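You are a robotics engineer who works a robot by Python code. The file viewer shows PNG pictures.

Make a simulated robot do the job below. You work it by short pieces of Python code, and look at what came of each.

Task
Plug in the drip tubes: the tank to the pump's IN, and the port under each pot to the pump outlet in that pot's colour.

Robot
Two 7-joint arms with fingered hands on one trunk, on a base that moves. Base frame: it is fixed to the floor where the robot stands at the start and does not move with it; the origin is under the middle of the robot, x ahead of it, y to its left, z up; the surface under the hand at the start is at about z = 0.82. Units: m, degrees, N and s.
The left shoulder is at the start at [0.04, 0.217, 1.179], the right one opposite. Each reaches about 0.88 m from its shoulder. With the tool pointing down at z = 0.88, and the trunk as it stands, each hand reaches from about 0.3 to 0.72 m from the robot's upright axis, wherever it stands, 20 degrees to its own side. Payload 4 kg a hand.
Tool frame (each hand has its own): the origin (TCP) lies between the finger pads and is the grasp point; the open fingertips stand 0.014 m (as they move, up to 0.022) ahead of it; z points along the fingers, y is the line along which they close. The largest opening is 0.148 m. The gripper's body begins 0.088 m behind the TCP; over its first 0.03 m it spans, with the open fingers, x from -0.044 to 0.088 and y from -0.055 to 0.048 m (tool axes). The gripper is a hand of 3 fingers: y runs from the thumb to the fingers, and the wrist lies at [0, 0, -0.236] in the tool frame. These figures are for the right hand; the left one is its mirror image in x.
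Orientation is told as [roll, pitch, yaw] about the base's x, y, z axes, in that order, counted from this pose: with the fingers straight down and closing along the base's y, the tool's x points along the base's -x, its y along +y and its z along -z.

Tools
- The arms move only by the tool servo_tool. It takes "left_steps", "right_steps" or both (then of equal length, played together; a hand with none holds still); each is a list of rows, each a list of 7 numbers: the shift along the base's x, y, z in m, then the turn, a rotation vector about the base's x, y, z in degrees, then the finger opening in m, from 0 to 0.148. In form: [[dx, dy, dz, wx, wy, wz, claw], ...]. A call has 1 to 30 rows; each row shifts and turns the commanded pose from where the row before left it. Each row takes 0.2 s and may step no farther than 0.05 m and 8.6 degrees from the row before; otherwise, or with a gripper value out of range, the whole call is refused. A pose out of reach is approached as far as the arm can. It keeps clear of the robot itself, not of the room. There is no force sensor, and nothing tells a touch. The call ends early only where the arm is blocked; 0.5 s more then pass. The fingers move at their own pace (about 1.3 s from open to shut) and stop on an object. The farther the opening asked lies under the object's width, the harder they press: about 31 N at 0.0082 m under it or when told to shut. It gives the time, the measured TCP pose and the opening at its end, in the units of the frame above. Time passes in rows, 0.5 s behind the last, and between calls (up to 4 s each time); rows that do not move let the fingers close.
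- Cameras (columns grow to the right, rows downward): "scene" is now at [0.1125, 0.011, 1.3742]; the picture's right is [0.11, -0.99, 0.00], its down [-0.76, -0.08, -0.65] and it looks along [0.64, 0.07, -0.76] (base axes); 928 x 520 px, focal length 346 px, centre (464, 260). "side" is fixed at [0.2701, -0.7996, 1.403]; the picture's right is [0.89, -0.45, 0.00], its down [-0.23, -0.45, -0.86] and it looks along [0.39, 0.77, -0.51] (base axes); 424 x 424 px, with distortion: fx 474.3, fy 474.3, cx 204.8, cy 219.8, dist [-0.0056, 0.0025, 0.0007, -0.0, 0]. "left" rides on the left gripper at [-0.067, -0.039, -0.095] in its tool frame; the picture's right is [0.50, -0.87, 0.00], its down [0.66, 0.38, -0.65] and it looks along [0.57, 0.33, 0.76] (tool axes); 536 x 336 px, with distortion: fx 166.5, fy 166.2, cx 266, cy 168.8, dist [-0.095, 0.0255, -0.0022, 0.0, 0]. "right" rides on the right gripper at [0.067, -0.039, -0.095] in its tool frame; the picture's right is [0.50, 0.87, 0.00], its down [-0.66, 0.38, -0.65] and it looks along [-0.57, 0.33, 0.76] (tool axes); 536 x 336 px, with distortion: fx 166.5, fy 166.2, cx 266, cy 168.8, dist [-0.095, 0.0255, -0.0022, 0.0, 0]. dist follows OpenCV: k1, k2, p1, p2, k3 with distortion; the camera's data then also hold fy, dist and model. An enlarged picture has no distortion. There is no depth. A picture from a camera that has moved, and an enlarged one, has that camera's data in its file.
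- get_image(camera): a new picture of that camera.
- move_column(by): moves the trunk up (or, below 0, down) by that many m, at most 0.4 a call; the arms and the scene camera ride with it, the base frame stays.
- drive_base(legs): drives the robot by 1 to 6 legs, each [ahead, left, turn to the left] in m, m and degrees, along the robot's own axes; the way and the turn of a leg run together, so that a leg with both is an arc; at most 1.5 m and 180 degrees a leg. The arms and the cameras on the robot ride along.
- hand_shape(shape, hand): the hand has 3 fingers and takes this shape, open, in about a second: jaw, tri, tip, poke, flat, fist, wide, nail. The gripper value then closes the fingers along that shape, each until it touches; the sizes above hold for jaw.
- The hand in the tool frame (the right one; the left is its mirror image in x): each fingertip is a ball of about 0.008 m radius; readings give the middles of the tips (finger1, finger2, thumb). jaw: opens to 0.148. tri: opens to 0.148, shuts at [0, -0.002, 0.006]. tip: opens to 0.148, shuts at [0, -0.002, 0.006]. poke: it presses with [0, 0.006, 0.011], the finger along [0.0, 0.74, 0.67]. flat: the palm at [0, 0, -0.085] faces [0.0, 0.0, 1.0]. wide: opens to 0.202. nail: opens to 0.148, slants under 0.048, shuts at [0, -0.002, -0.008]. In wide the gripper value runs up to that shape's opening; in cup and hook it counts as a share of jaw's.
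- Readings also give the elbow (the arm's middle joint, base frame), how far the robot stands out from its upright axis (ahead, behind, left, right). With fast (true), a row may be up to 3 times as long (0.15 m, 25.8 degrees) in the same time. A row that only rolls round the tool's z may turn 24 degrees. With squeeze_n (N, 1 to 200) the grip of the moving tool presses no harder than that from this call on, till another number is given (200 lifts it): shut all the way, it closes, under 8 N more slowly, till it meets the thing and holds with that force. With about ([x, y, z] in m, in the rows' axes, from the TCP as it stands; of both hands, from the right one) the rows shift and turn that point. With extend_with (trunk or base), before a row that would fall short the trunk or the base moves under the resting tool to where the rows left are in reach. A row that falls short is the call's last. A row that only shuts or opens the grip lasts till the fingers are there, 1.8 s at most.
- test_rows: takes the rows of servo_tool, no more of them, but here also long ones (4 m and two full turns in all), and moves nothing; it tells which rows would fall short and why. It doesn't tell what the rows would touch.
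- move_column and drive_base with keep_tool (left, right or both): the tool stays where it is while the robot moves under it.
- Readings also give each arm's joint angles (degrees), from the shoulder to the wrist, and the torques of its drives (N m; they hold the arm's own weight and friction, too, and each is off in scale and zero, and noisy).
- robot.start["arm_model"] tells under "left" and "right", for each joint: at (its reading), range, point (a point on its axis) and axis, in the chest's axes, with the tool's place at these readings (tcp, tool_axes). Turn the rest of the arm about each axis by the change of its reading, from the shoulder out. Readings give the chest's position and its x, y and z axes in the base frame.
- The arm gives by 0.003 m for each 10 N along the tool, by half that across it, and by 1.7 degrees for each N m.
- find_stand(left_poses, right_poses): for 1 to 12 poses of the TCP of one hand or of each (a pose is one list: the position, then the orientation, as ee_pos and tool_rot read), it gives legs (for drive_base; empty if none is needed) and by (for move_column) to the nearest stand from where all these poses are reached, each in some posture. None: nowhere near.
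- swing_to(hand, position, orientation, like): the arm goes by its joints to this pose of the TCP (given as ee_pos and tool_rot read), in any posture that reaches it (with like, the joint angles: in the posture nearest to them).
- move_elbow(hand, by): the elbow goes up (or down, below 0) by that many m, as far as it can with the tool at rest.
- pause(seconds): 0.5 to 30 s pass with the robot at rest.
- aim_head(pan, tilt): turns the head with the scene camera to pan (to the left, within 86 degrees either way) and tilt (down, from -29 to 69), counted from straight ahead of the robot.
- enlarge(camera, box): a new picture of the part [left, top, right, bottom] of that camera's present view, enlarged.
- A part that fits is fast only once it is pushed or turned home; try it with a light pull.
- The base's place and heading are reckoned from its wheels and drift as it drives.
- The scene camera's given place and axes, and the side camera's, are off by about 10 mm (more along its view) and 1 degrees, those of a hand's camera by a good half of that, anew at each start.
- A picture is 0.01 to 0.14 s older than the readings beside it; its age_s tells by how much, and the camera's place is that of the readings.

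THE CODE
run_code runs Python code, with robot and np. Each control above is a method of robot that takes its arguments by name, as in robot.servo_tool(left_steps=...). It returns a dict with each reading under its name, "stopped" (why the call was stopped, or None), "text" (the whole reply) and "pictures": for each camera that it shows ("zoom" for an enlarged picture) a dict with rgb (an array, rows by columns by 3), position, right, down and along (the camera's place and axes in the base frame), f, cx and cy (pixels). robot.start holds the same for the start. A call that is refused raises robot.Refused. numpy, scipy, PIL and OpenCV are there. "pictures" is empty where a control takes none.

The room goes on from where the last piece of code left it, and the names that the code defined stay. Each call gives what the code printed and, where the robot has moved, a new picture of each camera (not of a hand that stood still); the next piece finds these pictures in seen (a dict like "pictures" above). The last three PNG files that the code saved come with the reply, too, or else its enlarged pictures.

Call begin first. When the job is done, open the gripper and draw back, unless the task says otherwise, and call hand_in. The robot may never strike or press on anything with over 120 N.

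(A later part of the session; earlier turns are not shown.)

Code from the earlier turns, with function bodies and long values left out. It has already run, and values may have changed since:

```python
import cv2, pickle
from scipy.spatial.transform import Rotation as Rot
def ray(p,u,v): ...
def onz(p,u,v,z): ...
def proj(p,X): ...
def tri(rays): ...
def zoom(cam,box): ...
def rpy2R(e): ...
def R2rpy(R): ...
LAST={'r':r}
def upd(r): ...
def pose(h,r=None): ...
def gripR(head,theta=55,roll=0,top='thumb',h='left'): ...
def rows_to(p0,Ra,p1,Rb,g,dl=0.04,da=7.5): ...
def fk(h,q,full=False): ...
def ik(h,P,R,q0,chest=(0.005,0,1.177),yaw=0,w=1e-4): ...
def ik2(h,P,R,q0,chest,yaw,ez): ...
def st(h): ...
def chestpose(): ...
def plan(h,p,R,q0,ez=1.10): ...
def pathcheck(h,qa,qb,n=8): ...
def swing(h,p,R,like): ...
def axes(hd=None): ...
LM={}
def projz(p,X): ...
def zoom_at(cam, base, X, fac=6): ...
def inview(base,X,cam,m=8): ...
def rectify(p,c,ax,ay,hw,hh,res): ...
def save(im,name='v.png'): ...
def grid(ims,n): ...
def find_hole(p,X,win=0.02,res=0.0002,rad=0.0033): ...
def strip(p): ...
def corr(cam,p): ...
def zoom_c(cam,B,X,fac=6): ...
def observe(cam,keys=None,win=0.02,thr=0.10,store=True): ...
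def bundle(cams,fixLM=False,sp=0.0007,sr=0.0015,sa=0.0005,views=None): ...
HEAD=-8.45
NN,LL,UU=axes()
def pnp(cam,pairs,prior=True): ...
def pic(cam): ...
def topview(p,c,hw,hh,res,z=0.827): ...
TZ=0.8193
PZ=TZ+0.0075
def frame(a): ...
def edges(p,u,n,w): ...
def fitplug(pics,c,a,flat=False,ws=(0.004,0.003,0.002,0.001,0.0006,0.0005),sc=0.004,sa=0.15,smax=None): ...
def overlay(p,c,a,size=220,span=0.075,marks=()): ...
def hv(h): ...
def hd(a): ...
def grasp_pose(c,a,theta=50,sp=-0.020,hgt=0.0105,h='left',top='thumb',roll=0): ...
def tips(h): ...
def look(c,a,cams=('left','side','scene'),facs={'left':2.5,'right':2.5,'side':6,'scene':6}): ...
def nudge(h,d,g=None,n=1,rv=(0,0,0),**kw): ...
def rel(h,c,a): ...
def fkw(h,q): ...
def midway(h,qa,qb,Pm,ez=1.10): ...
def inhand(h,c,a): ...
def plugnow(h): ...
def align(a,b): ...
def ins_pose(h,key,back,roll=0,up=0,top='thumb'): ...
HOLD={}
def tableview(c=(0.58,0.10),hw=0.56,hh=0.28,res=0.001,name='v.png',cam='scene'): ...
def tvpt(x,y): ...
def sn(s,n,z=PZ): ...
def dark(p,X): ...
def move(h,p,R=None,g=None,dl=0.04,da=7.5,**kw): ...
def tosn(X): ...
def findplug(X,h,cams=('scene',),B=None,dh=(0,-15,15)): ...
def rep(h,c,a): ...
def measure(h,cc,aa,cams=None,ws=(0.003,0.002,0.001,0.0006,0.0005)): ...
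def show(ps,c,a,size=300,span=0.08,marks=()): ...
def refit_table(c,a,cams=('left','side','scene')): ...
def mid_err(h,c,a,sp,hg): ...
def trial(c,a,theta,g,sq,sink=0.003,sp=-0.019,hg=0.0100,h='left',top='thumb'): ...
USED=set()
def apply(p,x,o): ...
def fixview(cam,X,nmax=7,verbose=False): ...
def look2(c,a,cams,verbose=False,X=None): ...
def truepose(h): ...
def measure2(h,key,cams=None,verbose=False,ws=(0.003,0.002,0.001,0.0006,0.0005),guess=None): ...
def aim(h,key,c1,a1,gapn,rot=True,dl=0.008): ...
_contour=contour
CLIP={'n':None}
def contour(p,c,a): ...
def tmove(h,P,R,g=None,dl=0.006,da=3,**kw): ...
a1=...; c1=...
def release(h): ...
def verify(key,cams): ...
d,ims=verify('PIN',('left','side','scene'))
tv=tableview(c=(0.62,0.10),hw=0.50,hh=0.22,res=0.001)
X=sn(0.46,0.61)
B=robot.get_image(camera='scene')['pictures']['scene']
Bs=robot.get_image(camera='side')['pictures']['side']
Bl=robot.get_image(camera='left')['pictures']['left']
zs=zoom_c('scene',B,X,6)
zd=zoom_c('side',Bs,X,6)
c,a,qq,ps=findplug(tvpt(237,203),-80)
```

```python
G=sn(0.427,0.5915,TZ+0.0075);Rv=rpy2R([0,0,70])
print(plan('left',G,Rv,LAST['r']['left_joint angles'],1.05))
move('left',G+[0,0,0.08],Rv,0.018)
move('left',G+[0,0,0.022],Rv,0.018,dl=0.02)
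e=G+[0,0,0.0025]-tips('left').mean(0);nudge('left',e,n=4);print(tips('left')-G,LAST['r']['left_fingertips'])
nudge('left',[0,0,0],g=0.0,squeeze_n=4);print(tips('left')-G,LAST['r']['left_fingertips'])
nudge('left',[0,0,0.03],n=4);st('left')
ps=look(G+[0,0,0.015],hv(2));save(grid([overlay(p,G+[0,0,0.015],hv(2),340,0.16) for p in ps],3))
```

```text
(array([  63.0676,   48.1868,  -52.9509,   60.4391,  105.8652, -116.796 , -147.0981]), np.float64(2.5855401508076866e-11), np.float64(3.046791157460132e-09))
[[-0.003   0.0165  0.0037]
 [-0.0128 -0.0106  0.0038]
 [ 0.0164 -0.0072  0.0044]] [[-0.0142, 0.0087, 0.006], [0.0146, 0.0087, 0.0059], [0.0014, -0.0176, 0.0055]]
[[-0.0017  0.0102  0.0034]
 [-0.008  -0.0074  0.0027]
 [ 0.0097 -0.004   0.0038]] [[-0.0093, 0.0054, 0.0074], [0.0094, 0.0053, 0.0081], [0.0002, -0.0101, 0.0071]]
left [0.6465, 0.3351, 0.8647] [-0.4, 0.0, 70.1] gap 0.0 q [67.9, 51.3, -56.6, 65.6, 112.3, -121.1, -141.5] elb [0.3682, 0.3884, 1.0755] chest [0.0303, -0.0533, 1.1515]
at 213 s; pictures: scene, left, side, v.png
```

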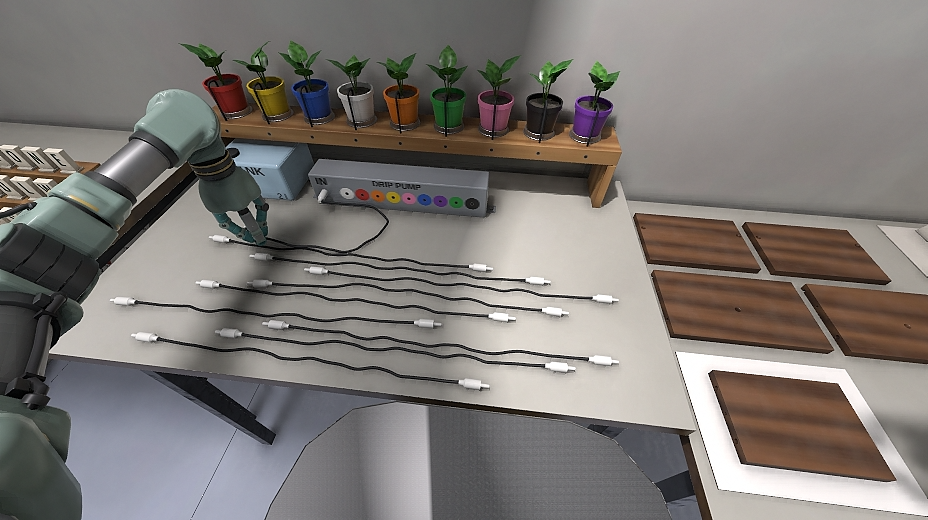

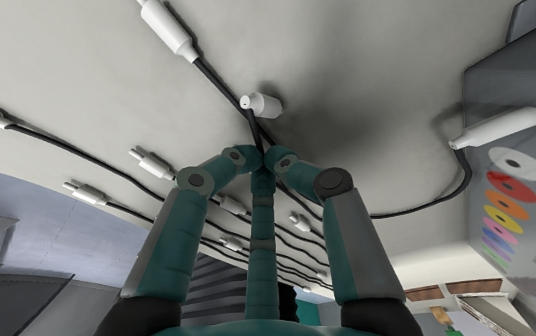

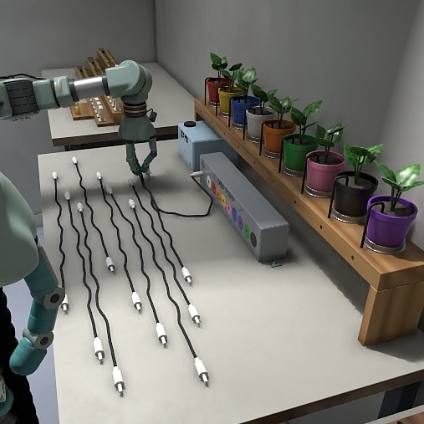

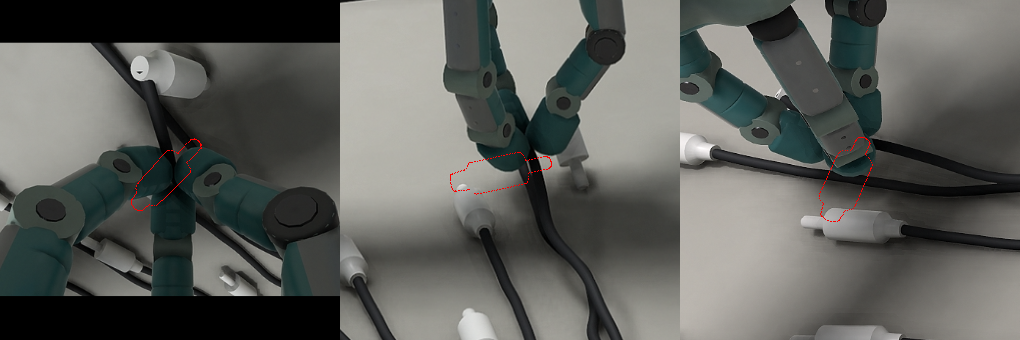

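```python
nudge('left',[0,0,0.03],n=3)
nose=sn(0.45,0.712,TZ);Rv=rpy2R([0,0,40]);seg=0.045*hv(45)
def at(phi,extra=0): return nose+0.048*(-np.cos(np.radians(phi))*NN+np.sin(np.radians(phi))*UU)-seg+UU*(0.007+extra)
move('left',at(90,0.02),Rv,dl=0.012,da=4);upd(robot.pause(seconds=1))
move('left',at(90,-0.001),Rv,dl=0.006)
for phi in (65,45,25,12): move('left',at(phi,-0.001),Rv,dl=0.005)
nudge('left',[0,0,0],g=0.024,squeeze_n=8)
nudge('left',[0,0,0.08],n=4)
move('left',sn(0.55,0.58,1.05),gripR(-8,50));st('left')
tv=tableview(c=(0.70,0.28),hw=0.25,hh=0.11,res=0.0006)
```

```text
SHORT by 0.0340 m 10.9 deg ['left hand out of reach, approached as far as the arm can: row 6 (row 6: joint 7 at its end (1 is at the shoulder); short by 0.01 m and 3.0 degrees)']
Traceback (most recent call last):
  File "code51", line 5, in <module>
    move('left',at(90,0.02),Rv,dl=0.012,da=4);upd(robot.pause(seconds=1))
    ~~~~^^^^^^^^^^^^^^^^^^^^^^^^^^^^^^^^^^^^^
  File "code29", line 12, in move
    print('SHORT by %.4f m %.1f deg'%(e,ea),[l for l in r['text'].split('\n') if 'short' in l or 'limit' in l]);raise RuntimeError('short')
                                                                                                                ^^^^^^^^^^^^^^^^^^^^^^^^^^^
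RuntimeError: short
at 216 s; pictures: scene, left, side
```

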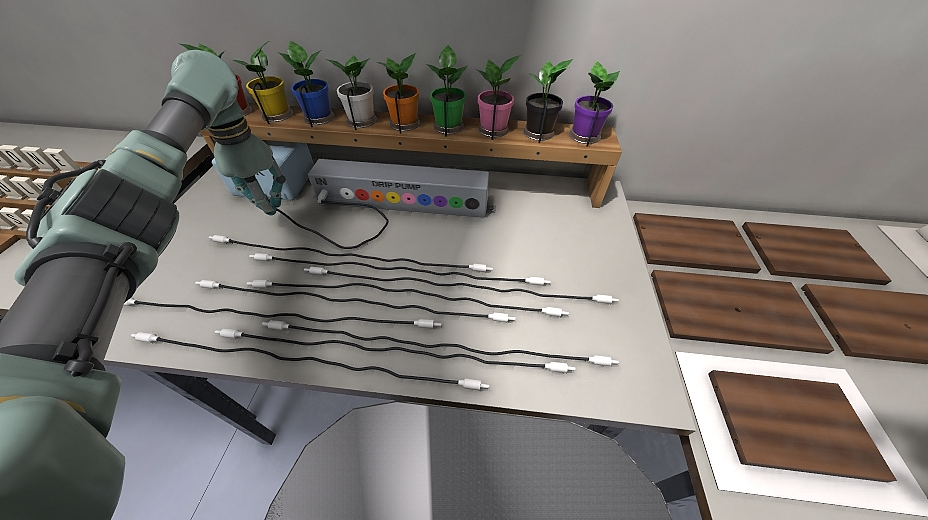

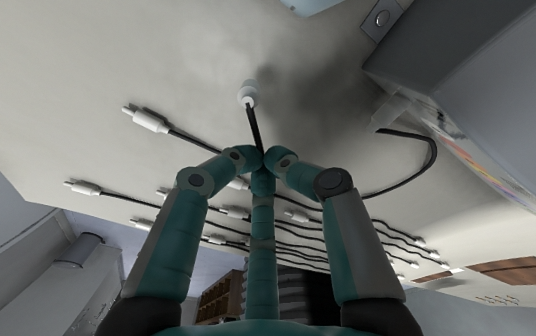

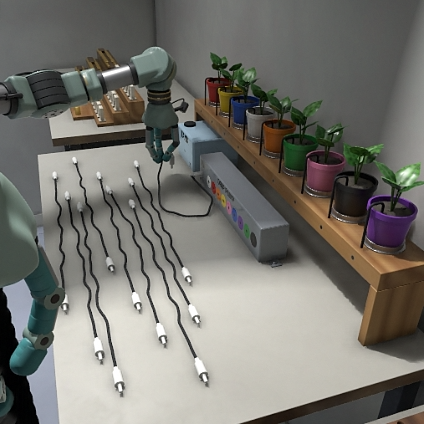

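```python
nose=sn(0.46,0.712,TZ);Rv=rpy2R([0,0,64]);seg=0.045*hv(69)
move('left',at(90,0.02),Rv,dl=0.012,da=4);upd(robot.pause(seconds=1))
move('left',at(90,-0.001),Rv,dl=0.006)
for phi in (65,45,25,12): move('left',at(phi,-0.001),Rv,dl=0.005)
nudge('left',[0,0,0],g=0.024,squeeze_n=8)
nudge('left',[0,0,0.08],n=4)
move('left',sn(0.55,0.58,1.05),gripR(-8,50));st('left')
tv=tableview(c=(0.70,0.28),hw=0.25,hh=0.11,res=0.0006)
```

```text
SHORT by 0.0461 m 12.1 deg ['left hand out of reach, approached as far as the arm can: row 1 (row 1: joint 7 at its end (1 is at the shoulder); short by 0.006 m and 1.0 degrees)']
Traceback (most recent call last):
  File "code52", line 3, in <module>
    move('left',at(90,0.02),Rv,dl=0.012,da=4);upd(robot.pause(seconds=1))
    ~~~~^^^^^^^^^^^^^^^^^^^^^^^^^^^^^^^^^^^^^
  File "code29", line 12, in move
    print('SHORT by %.4f m %.1f deg'%(e,ea),[l for l in r['text'].split('\n') if 'short' in l or 'limit' in l]);raise RuntimeError('short')
                                                                                                                ^^^^^^^^^^^^^^^^^^^^^^^^^^^
RuntimeError: short
at 218 s; pictures: scene, left, side
```

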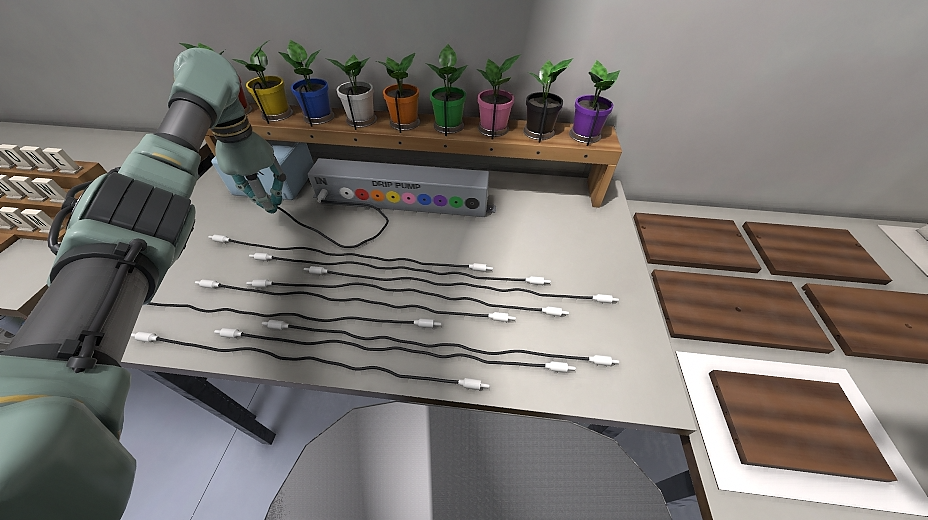

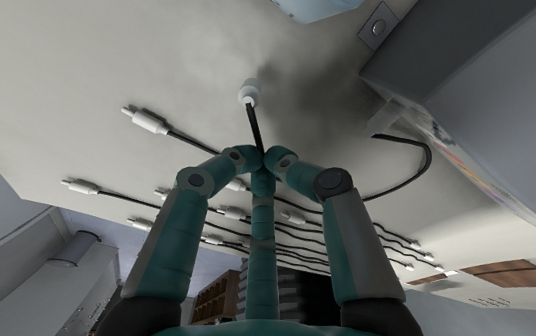

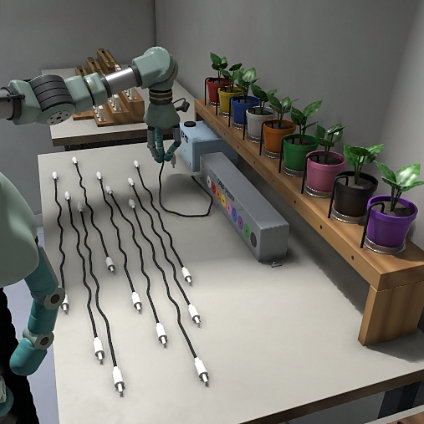

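```python
st('left')
Rv=Rot.from_rotvec(hv(77)*np.radians(-18)).as_matrix()@rpy2R([0,0,72]);seg=0.045*hv(77);print(Rv[:,2])
p0,_=pose('left');move('left',p0-0.01*NN,Rv,dl=0.012,da=4);st('left')
move('left',at(90,0.02),Rv,dl=0.012,da=4);upd(robot.pause(seconds=1))
move('left',at(90,-0.001),Rv,dl=0.006)
for phi in (65,45,25,14): move('left',at(phi,-0.001),Rv,dl=0.005)
nudge('left',[0,0,0],g=0.024,squeeze_n=8)
nudge('left',[0,0,0.08],n=4)
move('left',sn(0.55,0.58,1.05),gripR(-8,50));st('left')
tv=tableview(c=(0.70,0.28),hw=0.25,hh=0.11,res=0.0006)
```

```text
left [0.7106, 0.3174, 0.8956] [0.0, -0.3, 51.9] gap 0.0 q [74.6, 33.4, -37.0, 37.2, 92.4, -129.6, -171.2] elb [0.4318, 0.2981, 1.0906] chest [0.0307, -0.053, 1.1491]
[ 0.3011 -0.0695 -0.9511]
left [0.7005, 0.3188, 0.8958] [-17.8, -1.5, 72.5] gap 0.0 q [56.0, 45.3, -26.7, 71.6, 92.7, -118.1, -144.9] elb [0.3691, 0.3706, 1.0273] chest [0.0302, -0.0539, 1.1521]
left [0.6559, 0.4588, 1.0512] [-50.0, -0.1, 81.9] gap 0.0233 q [31.7, 67.1, 6.0, 89.8, 95.1, -92.0, -155.3] elb [0.2449, 0.4753, 1.0486] chest [0.0289, -0.0529, 1.1503]
at 235 s; pictures: scene, left, side, v.png
```

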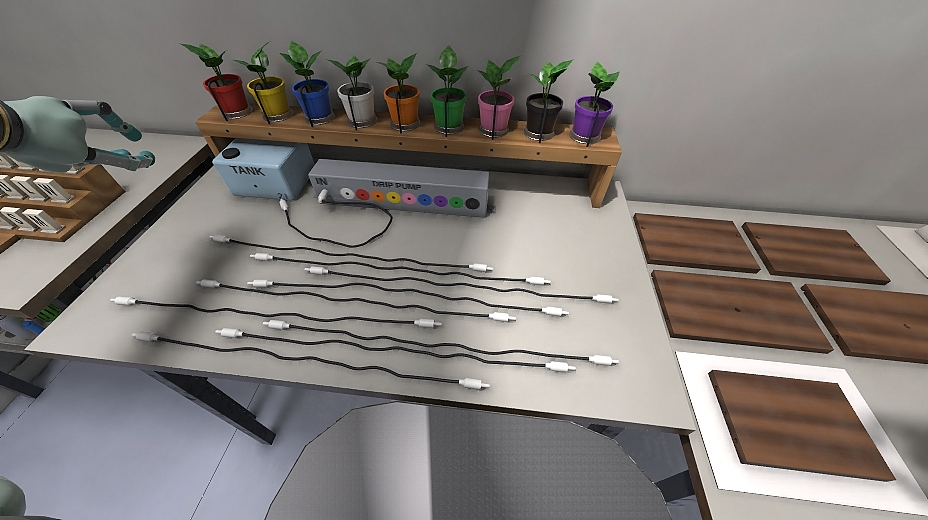

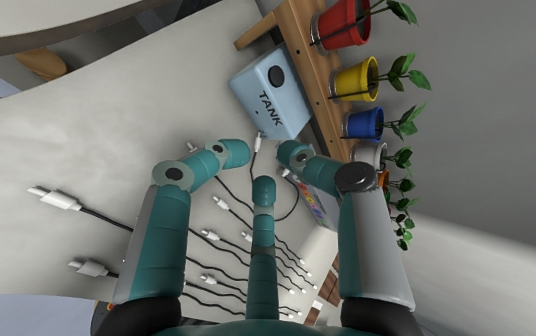

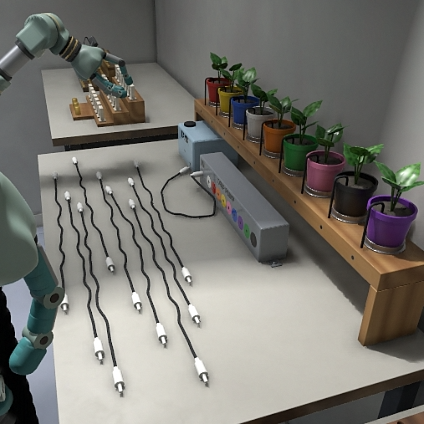

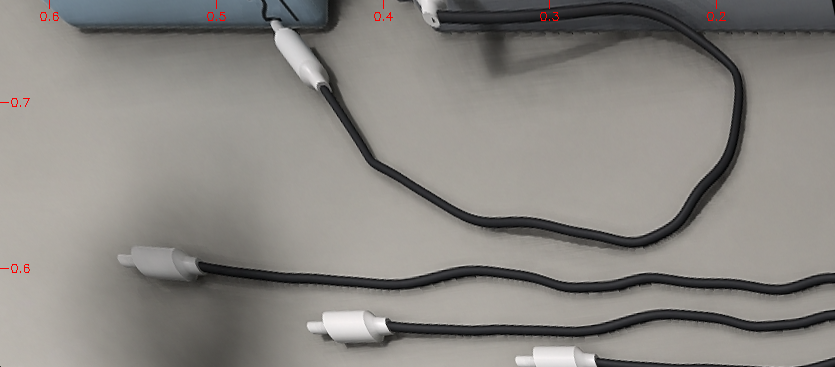

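```python
def elbow(h,z):
    d=z-LAST['r'][h+'_elbow'][2]
    if abs(d)>0.015: upd(robot.move_elbow(hand=h,by=float(d)))
def pick(h,c,a,theta=50,g0=0.032,sp=-0.019,hg=0.0100,top='thumb',g=0.009,sq=8,roll=0,cams=None):
    CLIP['n']=None;cams=cams or (h,'side','scene')
    P,R=grasp_pose(c,a,theta=theta,sp=sp+0.002,hgt=hg+0.002,h=h,top=top,roll=roll)
    move(h,P+[0,0,0.045]-0.01*a,R,g0)
    move(h,P+[0,0,0.012],R,g0,dl=0.012)
    e=mid_err(h,c,a,sp,hg);e2=P+[0,0,-0.0001]-pose(h)[0]
    nudge(h,e,n=3);print('down',rel(h,c,a))
    nudge(h,[0,0,-0.0015*(g0-0.024)/0.008],g=min(0.024,g0-0.003),squeeze_n=sq)
    nudge(h,[0,0,-0.003],g=g,n=3);nudge(h,[0,0,0],n=3);print('shut',rel(h,c,a),LAST['r'][h+'_finger_gap'])
    HOLD[h]=inhand(h,c+0.0025*a+[0,0,0.0007],a)
    nudge(h,[0,0,0.012]-0.002*a,n=4);nudge(h,[0,0,0.025]-0.004*a,n=3)
    c2,a2,qq,ps=measure(h,*plugnow(h),cams=cams);print('held',qq,np.round(HOLD[h][0]*1e3,1),np.round(HOLD[h][1],2),rel(h,c2,a2),LAST['r'][h+'_finger_gap'])
    return c2,a2,show(ps,c2,a2,240,0.07)
c,a,qq,ps=findplug(tvpt(297,53),29);print(tosn(c),hd(a),qq)
elbow('left',1.14);st('left')
c2,a2,ims=pick('left',c,a,theta=53,g0=0.028,sp=-0.020);st('left');save(grid(ims+[overlay(ps[0],c,a,240)],4))
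```

```text
[0.4565 0.7354 0.8268] 28.5019707701494 ['117/155']
left [0.6557, 0.4587, 1.0513] [-50.0, -0.1, 81.9] gap 0.0233 q [43.8, 83.8, -28.7, 89.9, 100.0, -64.8, -158.8] elb [0.2032, 0.5058, 1.1344] chest [0.0285, -0.0515, 1.1545]
down [[-19.3, 19.7, 2.1], [-20.1, -18.5, 1.7], [0.3, 0.6, 28.3]]
shut [[-16.9, 13.0, 1.3], [-17.3, -13.5, 1.9], [-8.0, 0.4, 16.5]] 0.0157
held ['91/198', '20/188', '0/162'] [ 1.3 -2.9 17.6] [ 0.04 -0.68  0.74] [[-15.9, 13.5, 2.0], [-15.6, -12.1, 1.7], [-4.9, 0.9, 15.5]] 0.0173
left [0.7742, 0.3336, 0.8737] [-52.9, 0.0, 118.4] gap 0.0173 q [49.0, 43.6, -41.4, 80.8, 38.3, -85.9, -93.9] elb [0.3538, 0.36, 0.9837] chest [0.0305, -0.0515, 1.1476]
at 247 s; pictures: scene, left, side, v.png
```

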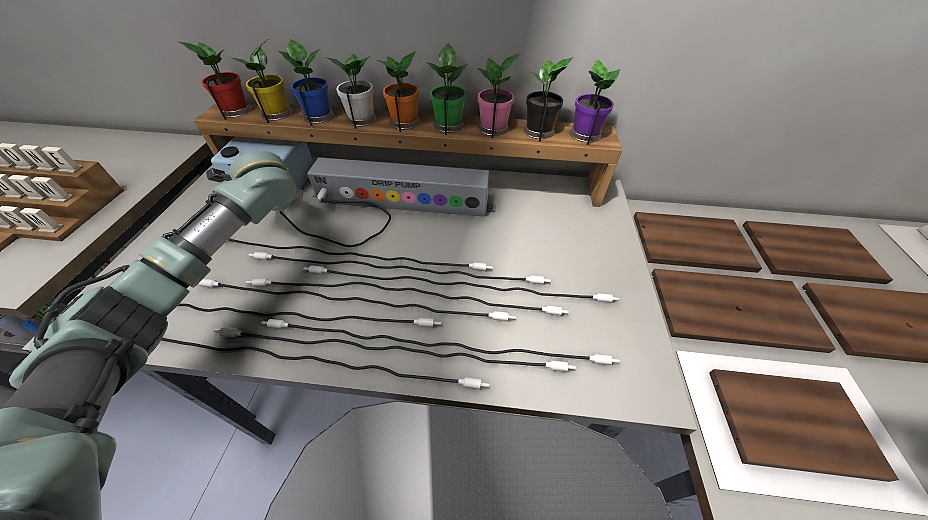

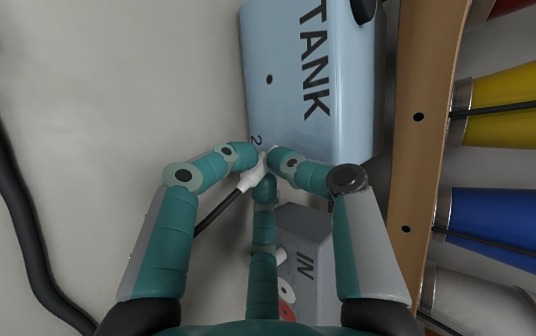

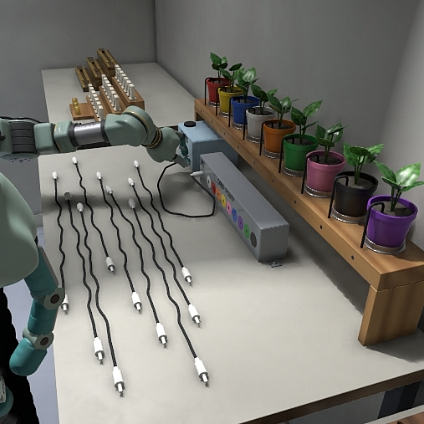

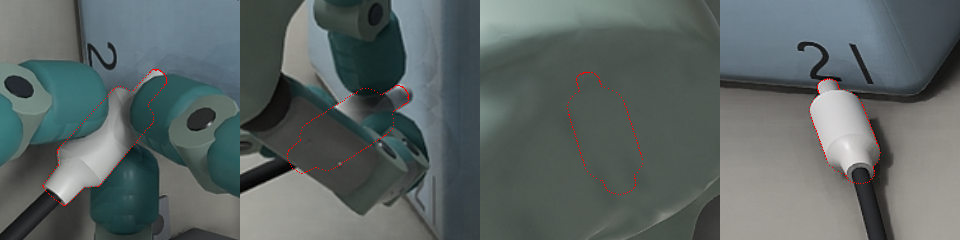

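```python
def lineup(h,key,roll=0,cams=None,top='thumb',first=0.045):
    CLIP['n']=None
    Pi,Ri=ins_pose(h,key,first,roll=roll,up=0.003,top=top)
    move(h,Pi,Ri,dl=0.02,da=4)
    c1,a1,ps=measure2(h,key,cams)
    for i in range(3):
        aim(h,key,c1,a1,0.004)
        c1,a1,ps=measure2(h,key,cams);t=c1+0.0138*a1-LM[key]
        if np.hypot(t@LL,t[2])<0.0007 and a1@NN>np.cos(np.radians(2.5)): break
    print(rel(h,c1,a1));st(h)
    return c1,a1,show(ps,c1,a1,300,0.065,[LM[key]])
def stage1(h,key,c1,a1,cams=None):
    CLIP['n']=LM[key]@NN;USED.add(key)
    stop=max(x[0] for x in rel(h,c1,a1))*1e-3
    depth=min(0.0095,0.0138-(stop+0.011))
    t=c1+0.0138*a1-LM[key];nudge(h,-(t@LL)*LL-t[2]*UU+0.001*NN)
    nudge(h,NN*(depth-t@NN-0.001+0.0007),n=8)
    c1,a1,ps=measure2(h,key,cams);print('want depth',round(depth*1e3,1))
    return c1,a1,show(ps,c1,a1,240,0.065,[LM[key]])
def stage2(h,key,c1,a1,roll=0,cams=None,top='thumb'):
    CLIP['n']=LM[key]@NN;d0=(c1-LM[key])@NN;ims=[]
    nudge(h,[0,0,0],g=0.022);nudge(h,-0.006*NN,g=0.026,n=2)
    R=gripR(HEAD,60,roll,top,h);upv=Rot.from_rotvec(NN*np.radians(roll)).apply(UU)
    mid=np.array([0,0.0055,0.005]) if top=='thumb' else np.array([(0.0048 if h=='left' else -0.0048),-0.00275,0.005])
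    c1,a1,ps=measure2(h,key,cams,guess=(LM[key]+d0*NN,NN))
    d0=(c1-LM[key])@NN
    if d0<-0.0115: save(grid(show(ps,c1,a1),3));raise RuntimeError('plug not in the hole')
    tmove(h,LM[key]+(d0-0.035)*NN-0.001*upv-R@mid,R)
    nudge(h,[0,0,0],g=0.0,squeeze_n=15)
    push=-d0-0.0042+0.008
    nudge(h,NN*push,n=int(push/0.0012)+1)
    for i in range(4):
        best=None;ps=look2(LM[key],NN,cams or (h,'side','scene'))
        for d in (0,-0.004):
            c1,a1,qq=fitplug(ps,LM[key]+d*NN,NN,ws=(0.002,0.001,0.0006,0.0005));n=sum(int(x.split('/')[0]) for x in qq)
            if best is None or n>best[0]: best=(n,c1,a1,qq)
        n,c1,a1,qq=best;d=(c1-LM[key])@NN;print('push',round(push*1e3,1),'shoulder',round(d*1e3,2),qq,rel(h,c1,a1),LAST['r'][h+'_finger_gap'])
        if d>-0.0007 or i==3: break
        nudge(h,NN*0.0025,n=3);push+=0.0025
    ims=show(ps,c1,a1,220,0.06)
    release(h);d,im2=verify(key,cams or (h,'side','scene'))
    return d,ims+im2
nudge('left',-0.02*NN+0.01*UU,n=3)
c1,a1,ims=lineup('left','tank');save(grid(ims,3))
```

```text
tip n,l,u mm [-29.73   2.92   2.86] yaw,pitch [ 1.7 -2.4] ['94/190', '35/209', '42/183'] slip [ 0.7  0.1 -0.6] gap 0.0151
tip n,l,u mm [-4.02 -1.11  0.02] yaw,pitch [0.1 0. ] ['97/188', '36/208', '74/184'] slip [-0.9  0.6  0.8] gap 0.0151
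tip n,l,u mm [-3.96  0.39  0.37] yaw,pitch [0.4 0.2] ['91/190', '36/211', '66/187'] slip [-0.7 -0.3 -0.7] gap 0.0151
[[-16.6, 13.1, -0.2], [-16.9, -12.6, 1.5], [-6.9, 0.3, 15.2]]
left [0.7817, 0.4057, 0.8691] [-50.1, 0.3, 82.3] gap 0.0151 q [60.4, 60.4, -63.9, 61.3, 89.3, -38.1, -172.3] elb [0.322, 0.4326, 1.0634] chest [0.03, -0.053, 1.1496]
at 254 s; pictures: scene, left, side, v.png
```

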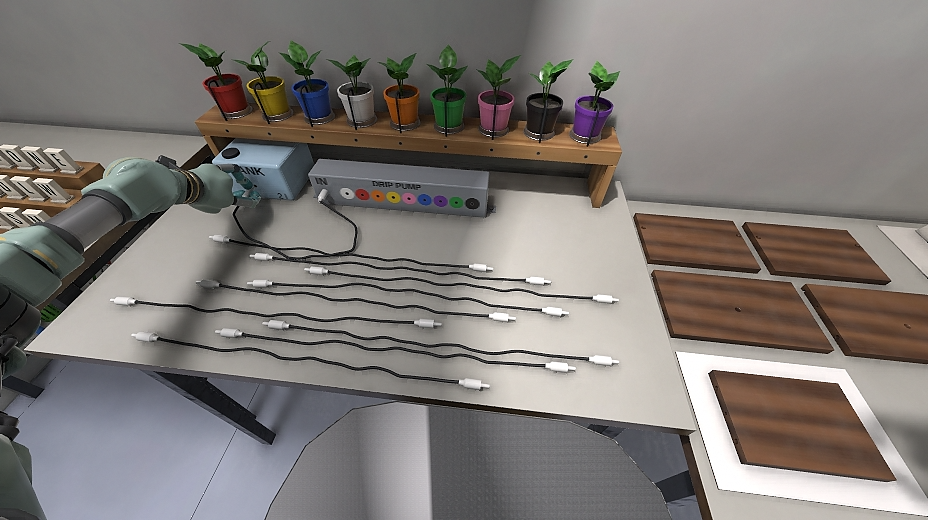

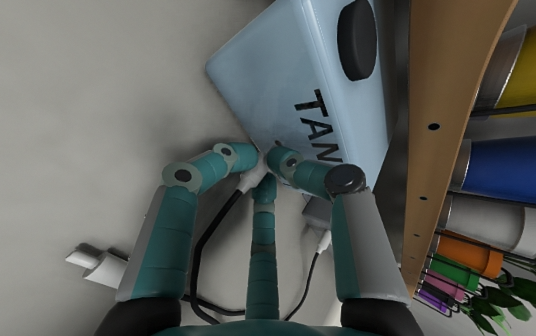

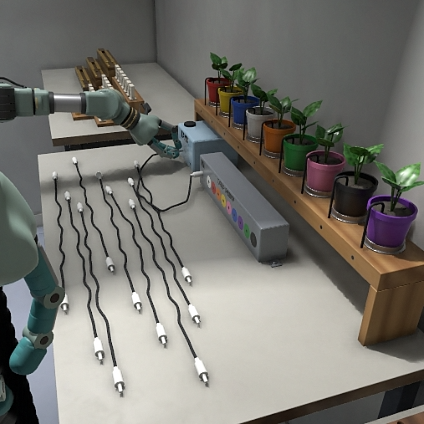

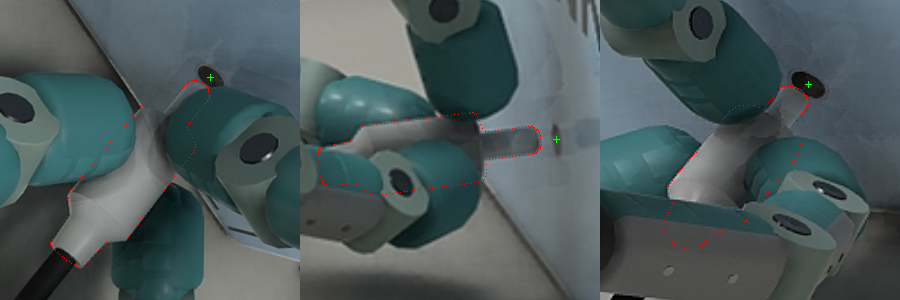

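```python
p,R=truepose('left');Q=Rot.from_rotvec(NN*np.radians(20)).as_matrix();tip=c1+0.0138*a1
tmove('left',tip+Q@(p-tip)-0.004*NN,Q@R);st('left')
def fine(h,key,cams=None):
    c1,a1,ps=measure2(h,key,cams)
    for i in range(3):
        aim(h,key,c1,a1,0.004)
        c1,a1,ps=measure2(h,key,cams);t=c1+0.0138*a1-LM[key]
        if np.hypot(t@LL,t[2])<0.0008 and a1@NN>np.cos(np.radians(2.5)): break
    return c1,a1,show(ps,c1,a1,240,0.065,[LM[key]])
c1,a1,ims=fine('left','tank');st('left')
c1,a1,im2=stage1('left','tank',c1,a1);save(grid(ims+im2,3))
```

```text
left [0.7772, 0.4029, 0.8689] [-50.0, -19.6, 81.9] gap 0.0152 q [59.0, 60.8, -66.0, 72.6, 54.2, -43.3, -149.4] elb [0.3166, 0.4329, 1.061] chest [0.03, -0.0531, 1.1496]
tip n,l,u mm [-6.56  0.02 -2.77] yaw,pitch [-1. -4.] ['100/185', '25/211', '0/186'] slip [ 1.4  0.4 -3.2] gap 0.0152
tip n,l,u mm [-5.01 -1.72 -3.05] yaw,pitch [-1.9 -7.1] ['80/184', '36/210', '0/186'] slip [-1.  -1.   0.9] gap 0.0152
tip n,l,u mm [-3.67 -0.8  -1.4 ] yaw,pitch [-0.3 -0.9] ['76/182', '30/209', '10/185'] slip [ 0.6  0.5 -1.5] gap 0.0156
tip n,l,u mm [-4.21  0.4   0.79] yaw,pitch [ 0.7 -2.5] ['72/179', '30/208', '17/188'] slip [1.5 0.7 0.2] gap 0.0158
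left [0.7773, 0.4022, 0.8706] [-62.7, -19.0, 89.3] gap 0.0158 q [47.2, 60.4, -55.9, 76.8, 26.8, -37.2, -128.3] elb [0.2995, 0.4354, 1.0244] chest [0.0298, -0.0531, 1.1496]
tip n,l,u mm [10.83 -5.24  5.29] yaw,pitch [-10.7   9.7] ['30/128', '33/163', '1/128'] slip [ 0.6 -5.7  6.2] gap 0.0164
want depth 9.5
at 263 s; pictures: scene, left, side, v.png
```

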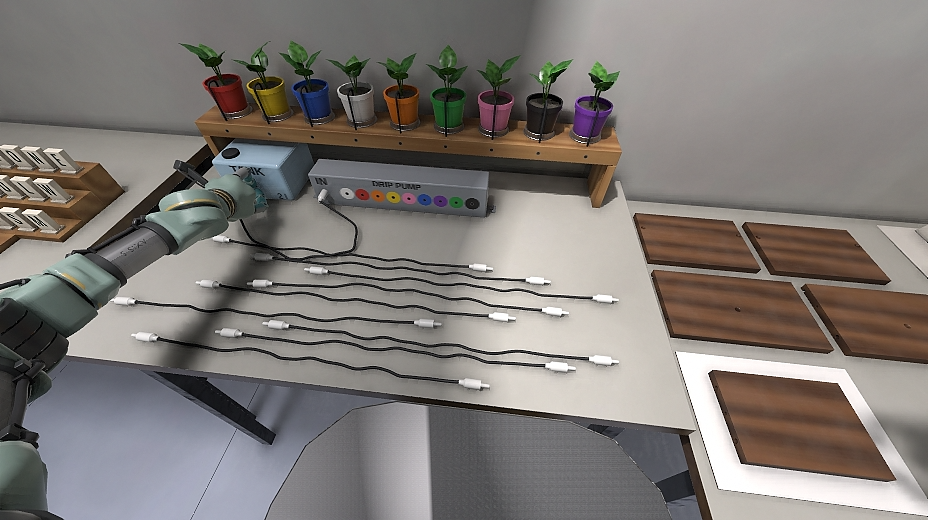

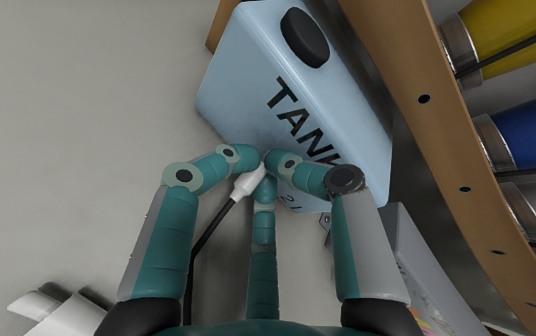

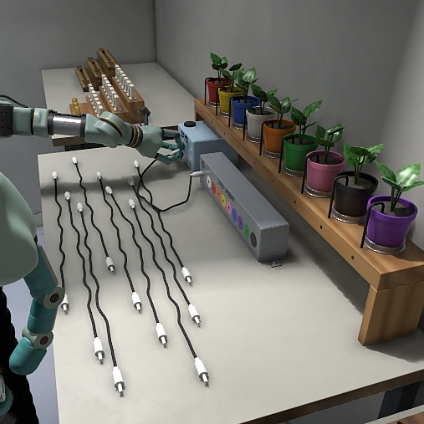

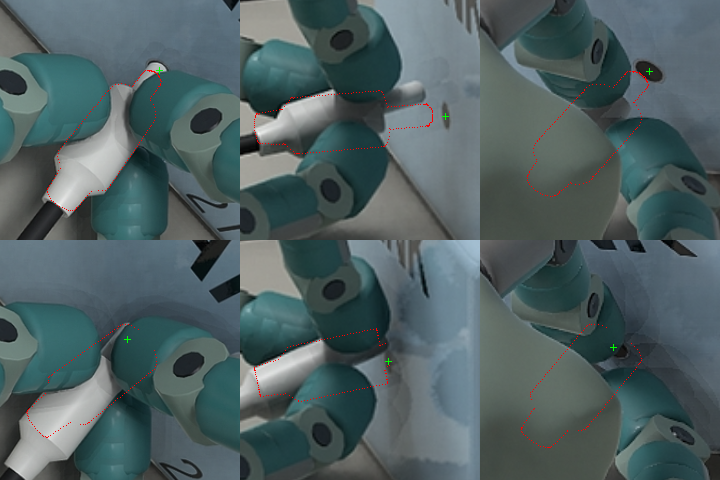

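```python
USED.discard('tank');CLIP['n']=None
nudge('left',-0.04*NN,n=5)
p,R=pose('left');move('left',p-0.01*NN,gripR(HEAD,52,6),dl=0.01,da=3);st('left')
cc,aa=plugnow('left');ps=look2(cc,aa,('left','side','scene'),X=LM['tank']);best=None
for d in (0,-0.004,-0.008,-0.012):
    c1,a1,qq=fitplug(ps,cc+d*aa,aa);n=sum(int(x.split('/')[0]) for x in qq);print(d,qq,np.round((c1-cc)*1e3,1),a1)
    if best is None or n>best[0]: best=(n,c1,a1)
n,c1,a1=best;print(rel('left',c1,a1))
save(grid(show(ps,c1,a1,330,0.08),3))
```

```text
left [0.7435, 0.4084, 0.8672] [-52.2, -5.7, 81.6] gap 0.0148 q [58.2, 68.3, -69.5, 76.2, 70.2, -31.9, -155.4] elb [0.2844, 0.4603, 1.0727] chest [0.0298, -0.0529, 1.1496]
0 ['22/185', '29/211', '28/186'] [ 2.9  3.4 -6.4] [ 0.9559 -0.2483 -0.1568]
-0.004 ['23/185', '16/212', '32/186'] [ 1.3  4.3 -5.1] [ 0.9662 -0.233  -0.11  ]
-0.008 ['81/187', '19/213', '17/185'] [-7.2  6.3 -3.8] [ 0.9754 -0.2178 -0.034 ]
-0.012 ['68/181', '16/209', '13/186'] [-7.7  6.8 -3.4] [ 0.9617 -0.2487 -0.1154]
[[-11.5, 10.3, 3.8], [-9.4, -11.6, 1.2], [-2.9, -1.0, 15.8]]
at 266 s; pictures: scene, left, side, v.png
```

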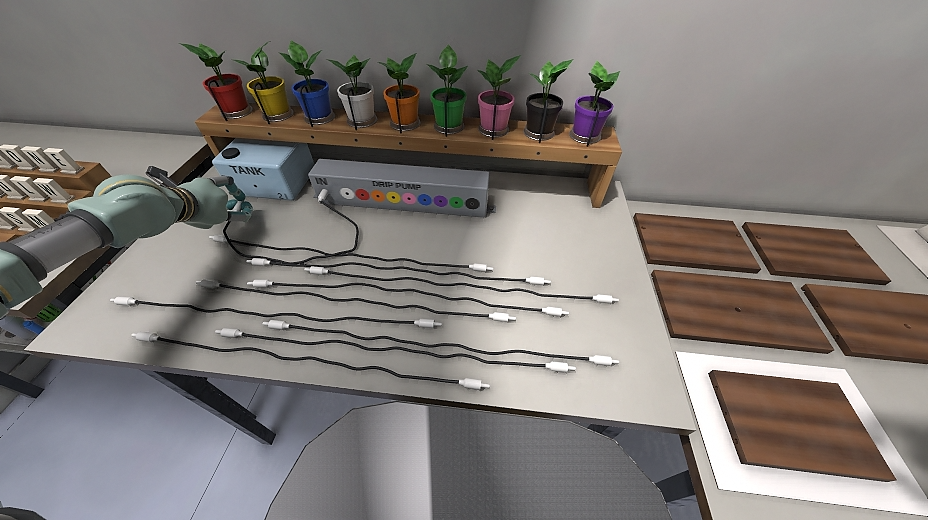

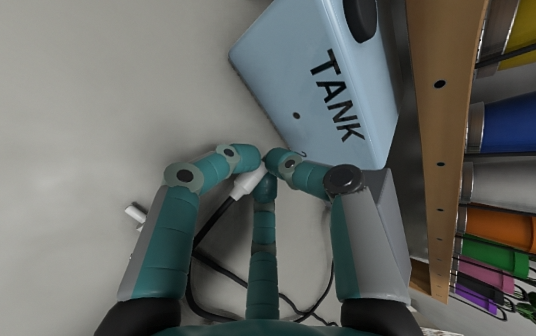

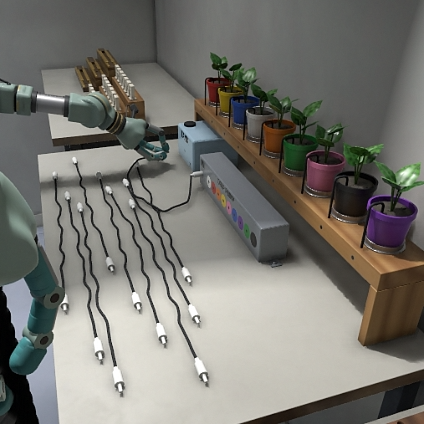

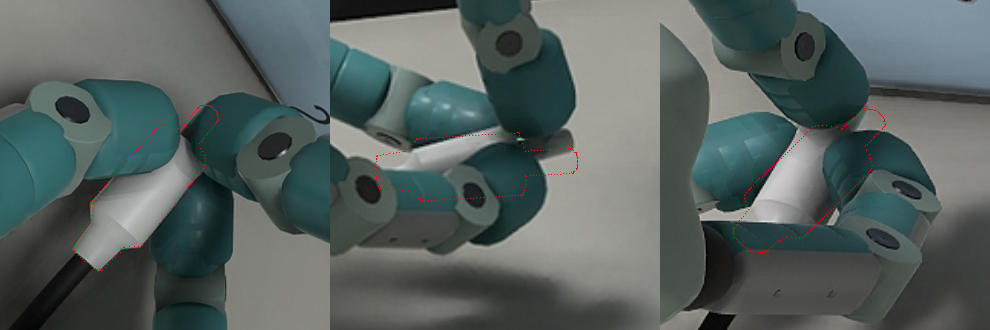

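```python
R=gripR(HEAD+5,52,0);T=sn(0.53,0.685,TZ+0.0125)
move('left',T-R@np.array([0,0.005,0.005])+[0,0,0.01],R,dl=0.01,da=3)
t=tips('left');m=t[np.argsort(t[:,2])[:2]].mean(0);nudge('left',T-m,n=3)
nudge('left',[0,0,0.002],g=0.032)
nudge('left',[0,0,0.03],n=3)
c,a,qq,ps=refit_table(sn(0.53,0.695),hv(HEAD));print(tosn(c),hd(a),qq)
save(grid(show(ps,c,a,330,0.12),3))
```

```text
[0.5288 0.701  0.8268] -6.666057459540478 ['2/201', '2/210', '36/186']
at 271 s; pictures: scene, left, side, v.png
```

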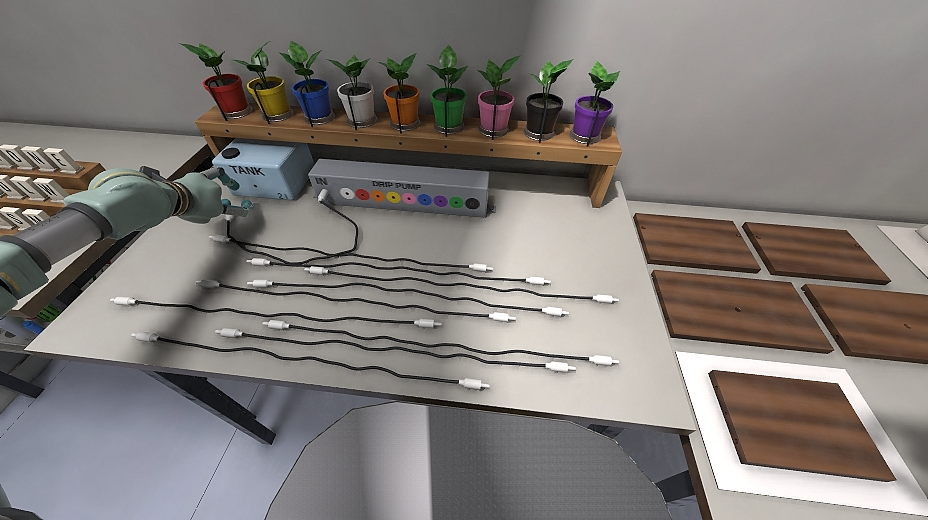

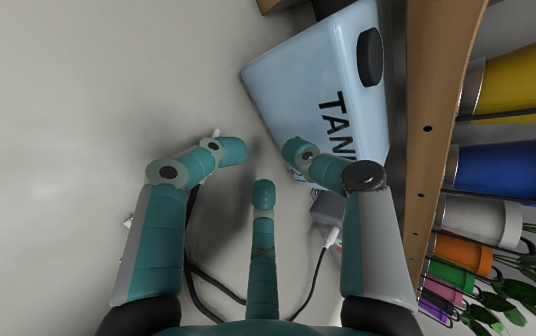

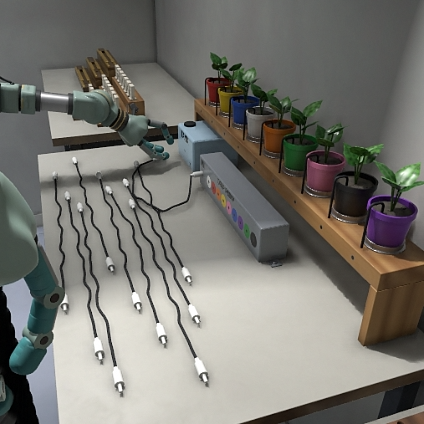

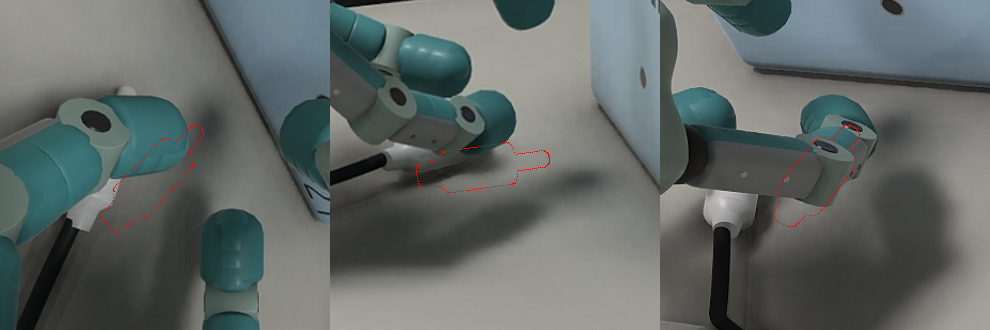

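```python
def coarse(p,X,heads,rad=0.02):
    k=p['f']/((X-p['position'])@p['along']);s=min(1.0,1800/k);k*=s
    q={kk:v for kk,v in p.items() if not kk.startswith('_')};q['rgb']=cv2.resize(p['rgb'],None,fx=s,fy=s,interpolation=cv2.INTER_AREA)
    for kk in('f','cx','cy'): q[kk]=p[kk]*s
    im=cv2.GaussianBlur(q['rgb'].astype(np.float32),(0,0),1.0);g=im.min(2);sat=(im.max(2)-g)/(im.max(2)+1)
    gx=cv2.Sobel(g,cv2.CV_32F,1,0)/8;gy=cv2.Sobel(g,cv2.CV_32F,0,1)/8;m=np.hypot(gx,gy);gx/=(m+4);gy/=(m+4)
    wh=np.clip((g-60)/60,0,1)*(sat<0.16);H,W=g.shape;r=int(rad*k);dy,dx=np.mgrid[-r:r+1,-r:r+1];dx=dx.ravel();dy=dy.ravel();ok=dx*dx+dy*dy<=r*r;dx=dx[ok];dy=dy[ok];res=[]
    for h in heads:
        a=hv(h);c=X+0.011*a;c[2]=PZ;pts,u,n=_contour(q,c,a);u=u[::2];n=n[::2]
        xi=np.clip(u[:,0].astype(int)[None]+dx[:,None],0,W-1);yi=np.clip(u[:,1].astype(int)[None]+dy[:,None],0,H-1)
        xj=np.clip((u[:,0]-2.5*n[:,0]).astype(int)[None]+dx[:,None],0,W-1);yj=np.clip((u[:,1]-2.5*n[:,1]).astype(int)[None]+dy[:,None],0,H-1)
        w=wh[yj,xj];sc=(-(gx[yi,xi]*n[:,0]+gy[yi,xi]*n[:,1])*w-0.3*(1-w)).mean(1);j=sc.argmax()
        uc=proj(q,c)[0]+[dx[j],dy[j]];res.append((sc[j],onz(q,*uc,PZ),a))
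    res.sort(key=lambda t:-t[0]);return res
def findplug(X,h=None,cam='scene',rad=0.015,dh=30):
    CLIP['n']=None;X=np.array([X[0],X[1],PZ]);B=robot.get_image(camera=cam)['pictures'][cam]
    x=np.zeros(6);o=np.zeros(3)
    if cam=='scene': B,x,o,ks=fixview(cam,X,nmax=8)
    p=apply(zoom_c(cam,B,X,6 if cam in('scene','side') else 3),x,o)
    res=coarse(p,X,np.arange(0,360,8) if h is None else np.arange(h-dh,h+dh+1,6),rad);best=None
    for sc,c,a in res[:3]:
        c,a,q=fitplug([p],c,a,flat=True,ws=(0.002,0.001,0.0006));n=int(q[0].split('/')[0])
        if best is None or n>best[0]: best=(n,c,a,q)
    print('found',tosn(best[1]),'head',round(hd(best[2]),1),best[3])
    return best[1],best[2],[overlay(p,best[1],best[2],240,0.13)]
def lookpose(h='left'):
    p,R=pose(h)
    if p[2]<0.95: move(h,p-0.04*NN*(p@NN>0.62)+[0,0,0.07],None,dl=0.025)
    move(h,sn(0.50,0.53,1.12),gripR(0,50,15),0.03)
lookpose();st('left')
c,a,ims=findplug(sn(0.55,0.68));save(ims[0])
```

```text
left [0.5982, 0.4169, 1.1197] [-50.0, -15.0, 90.0] gap 0.0305 q [78.8, 87.3, -54.9, 114.7, 88.7, -90.4, -125.9] elb [0.1939, 0.5107, 1.16] chest [0.0287, -0.0527, 1.1502]
found [0.561  0.6722 0.8268] head -165.6 ['43/172']
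at 275 s; pictures: scene, left, side, v.png
```

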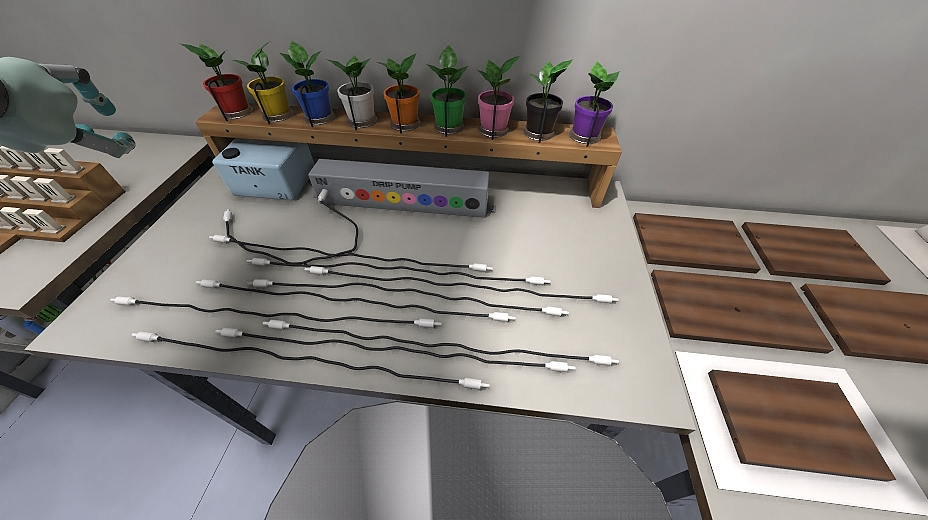

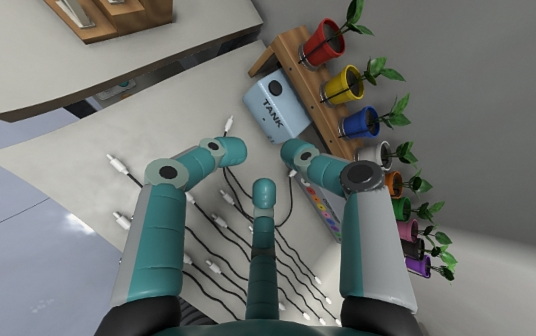

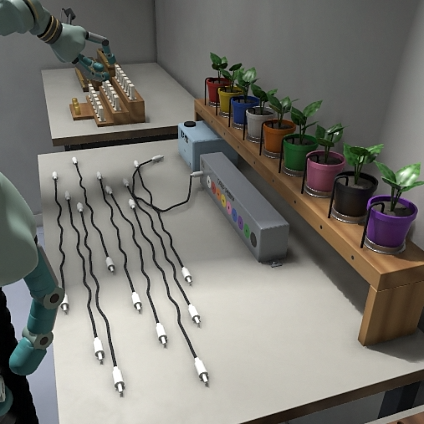

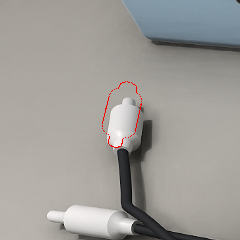

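```python
def spx(u,v): return onz(pic('scene'),u,v,PZ)
c,a,ims=findplug(spx(228,216),15)
q,e1,e2=plan('left',*grasp_pose(c,a),LAST['r']['left_joint angles'],1.08);print(q,e1,e2)
if 0.55<c@LL<0.60 and -10<hd(a)<40:
    c2,a2,im2=pick('left',c,a);st('left');ims+=im2
save(grid(ims,4))
```

```text
found [0.5617 0.6815 0.8268] head 17.7 ['93/163']
[  65.5498   64.8124  -83.6702   73.7207   49.3833  -43.5956 -104.4972] 1.0710292229438318e-13 6.551673295462631e-12
down [[-18.8, 20.1, 5.1], [-18.6, -20.9, 3.8], [4.7, -0.2, 30.8]]
shut [[-14.7, 12.6, 2.5], [-14.9, -12.4, 2.7], [-5.8, 0.8, 14.7]] 0.0179
held ['46/197', '13/191', '17/160'] [-0.1 -3.9 16.4] [-0.1  -0.69  0.72] [[-14.5, 13.8, 1.5], [-16.9, -11.2, 1.8], [-5.7, 1.0, 13.2]] 0.0176
left [0.7345, 0.4482, 0.8735] [-50.0, -0.1, 107.8] gap 0.0176 q [60.6, 67.2, -69.7, 80.0, 53.5, -53.1, -108.6] elb [0.2923, 0.4575, 1.0748] chest [0.0313, -0.0535, 1.1483]
at 285 s; pictures: scene, left, side, v.png
```

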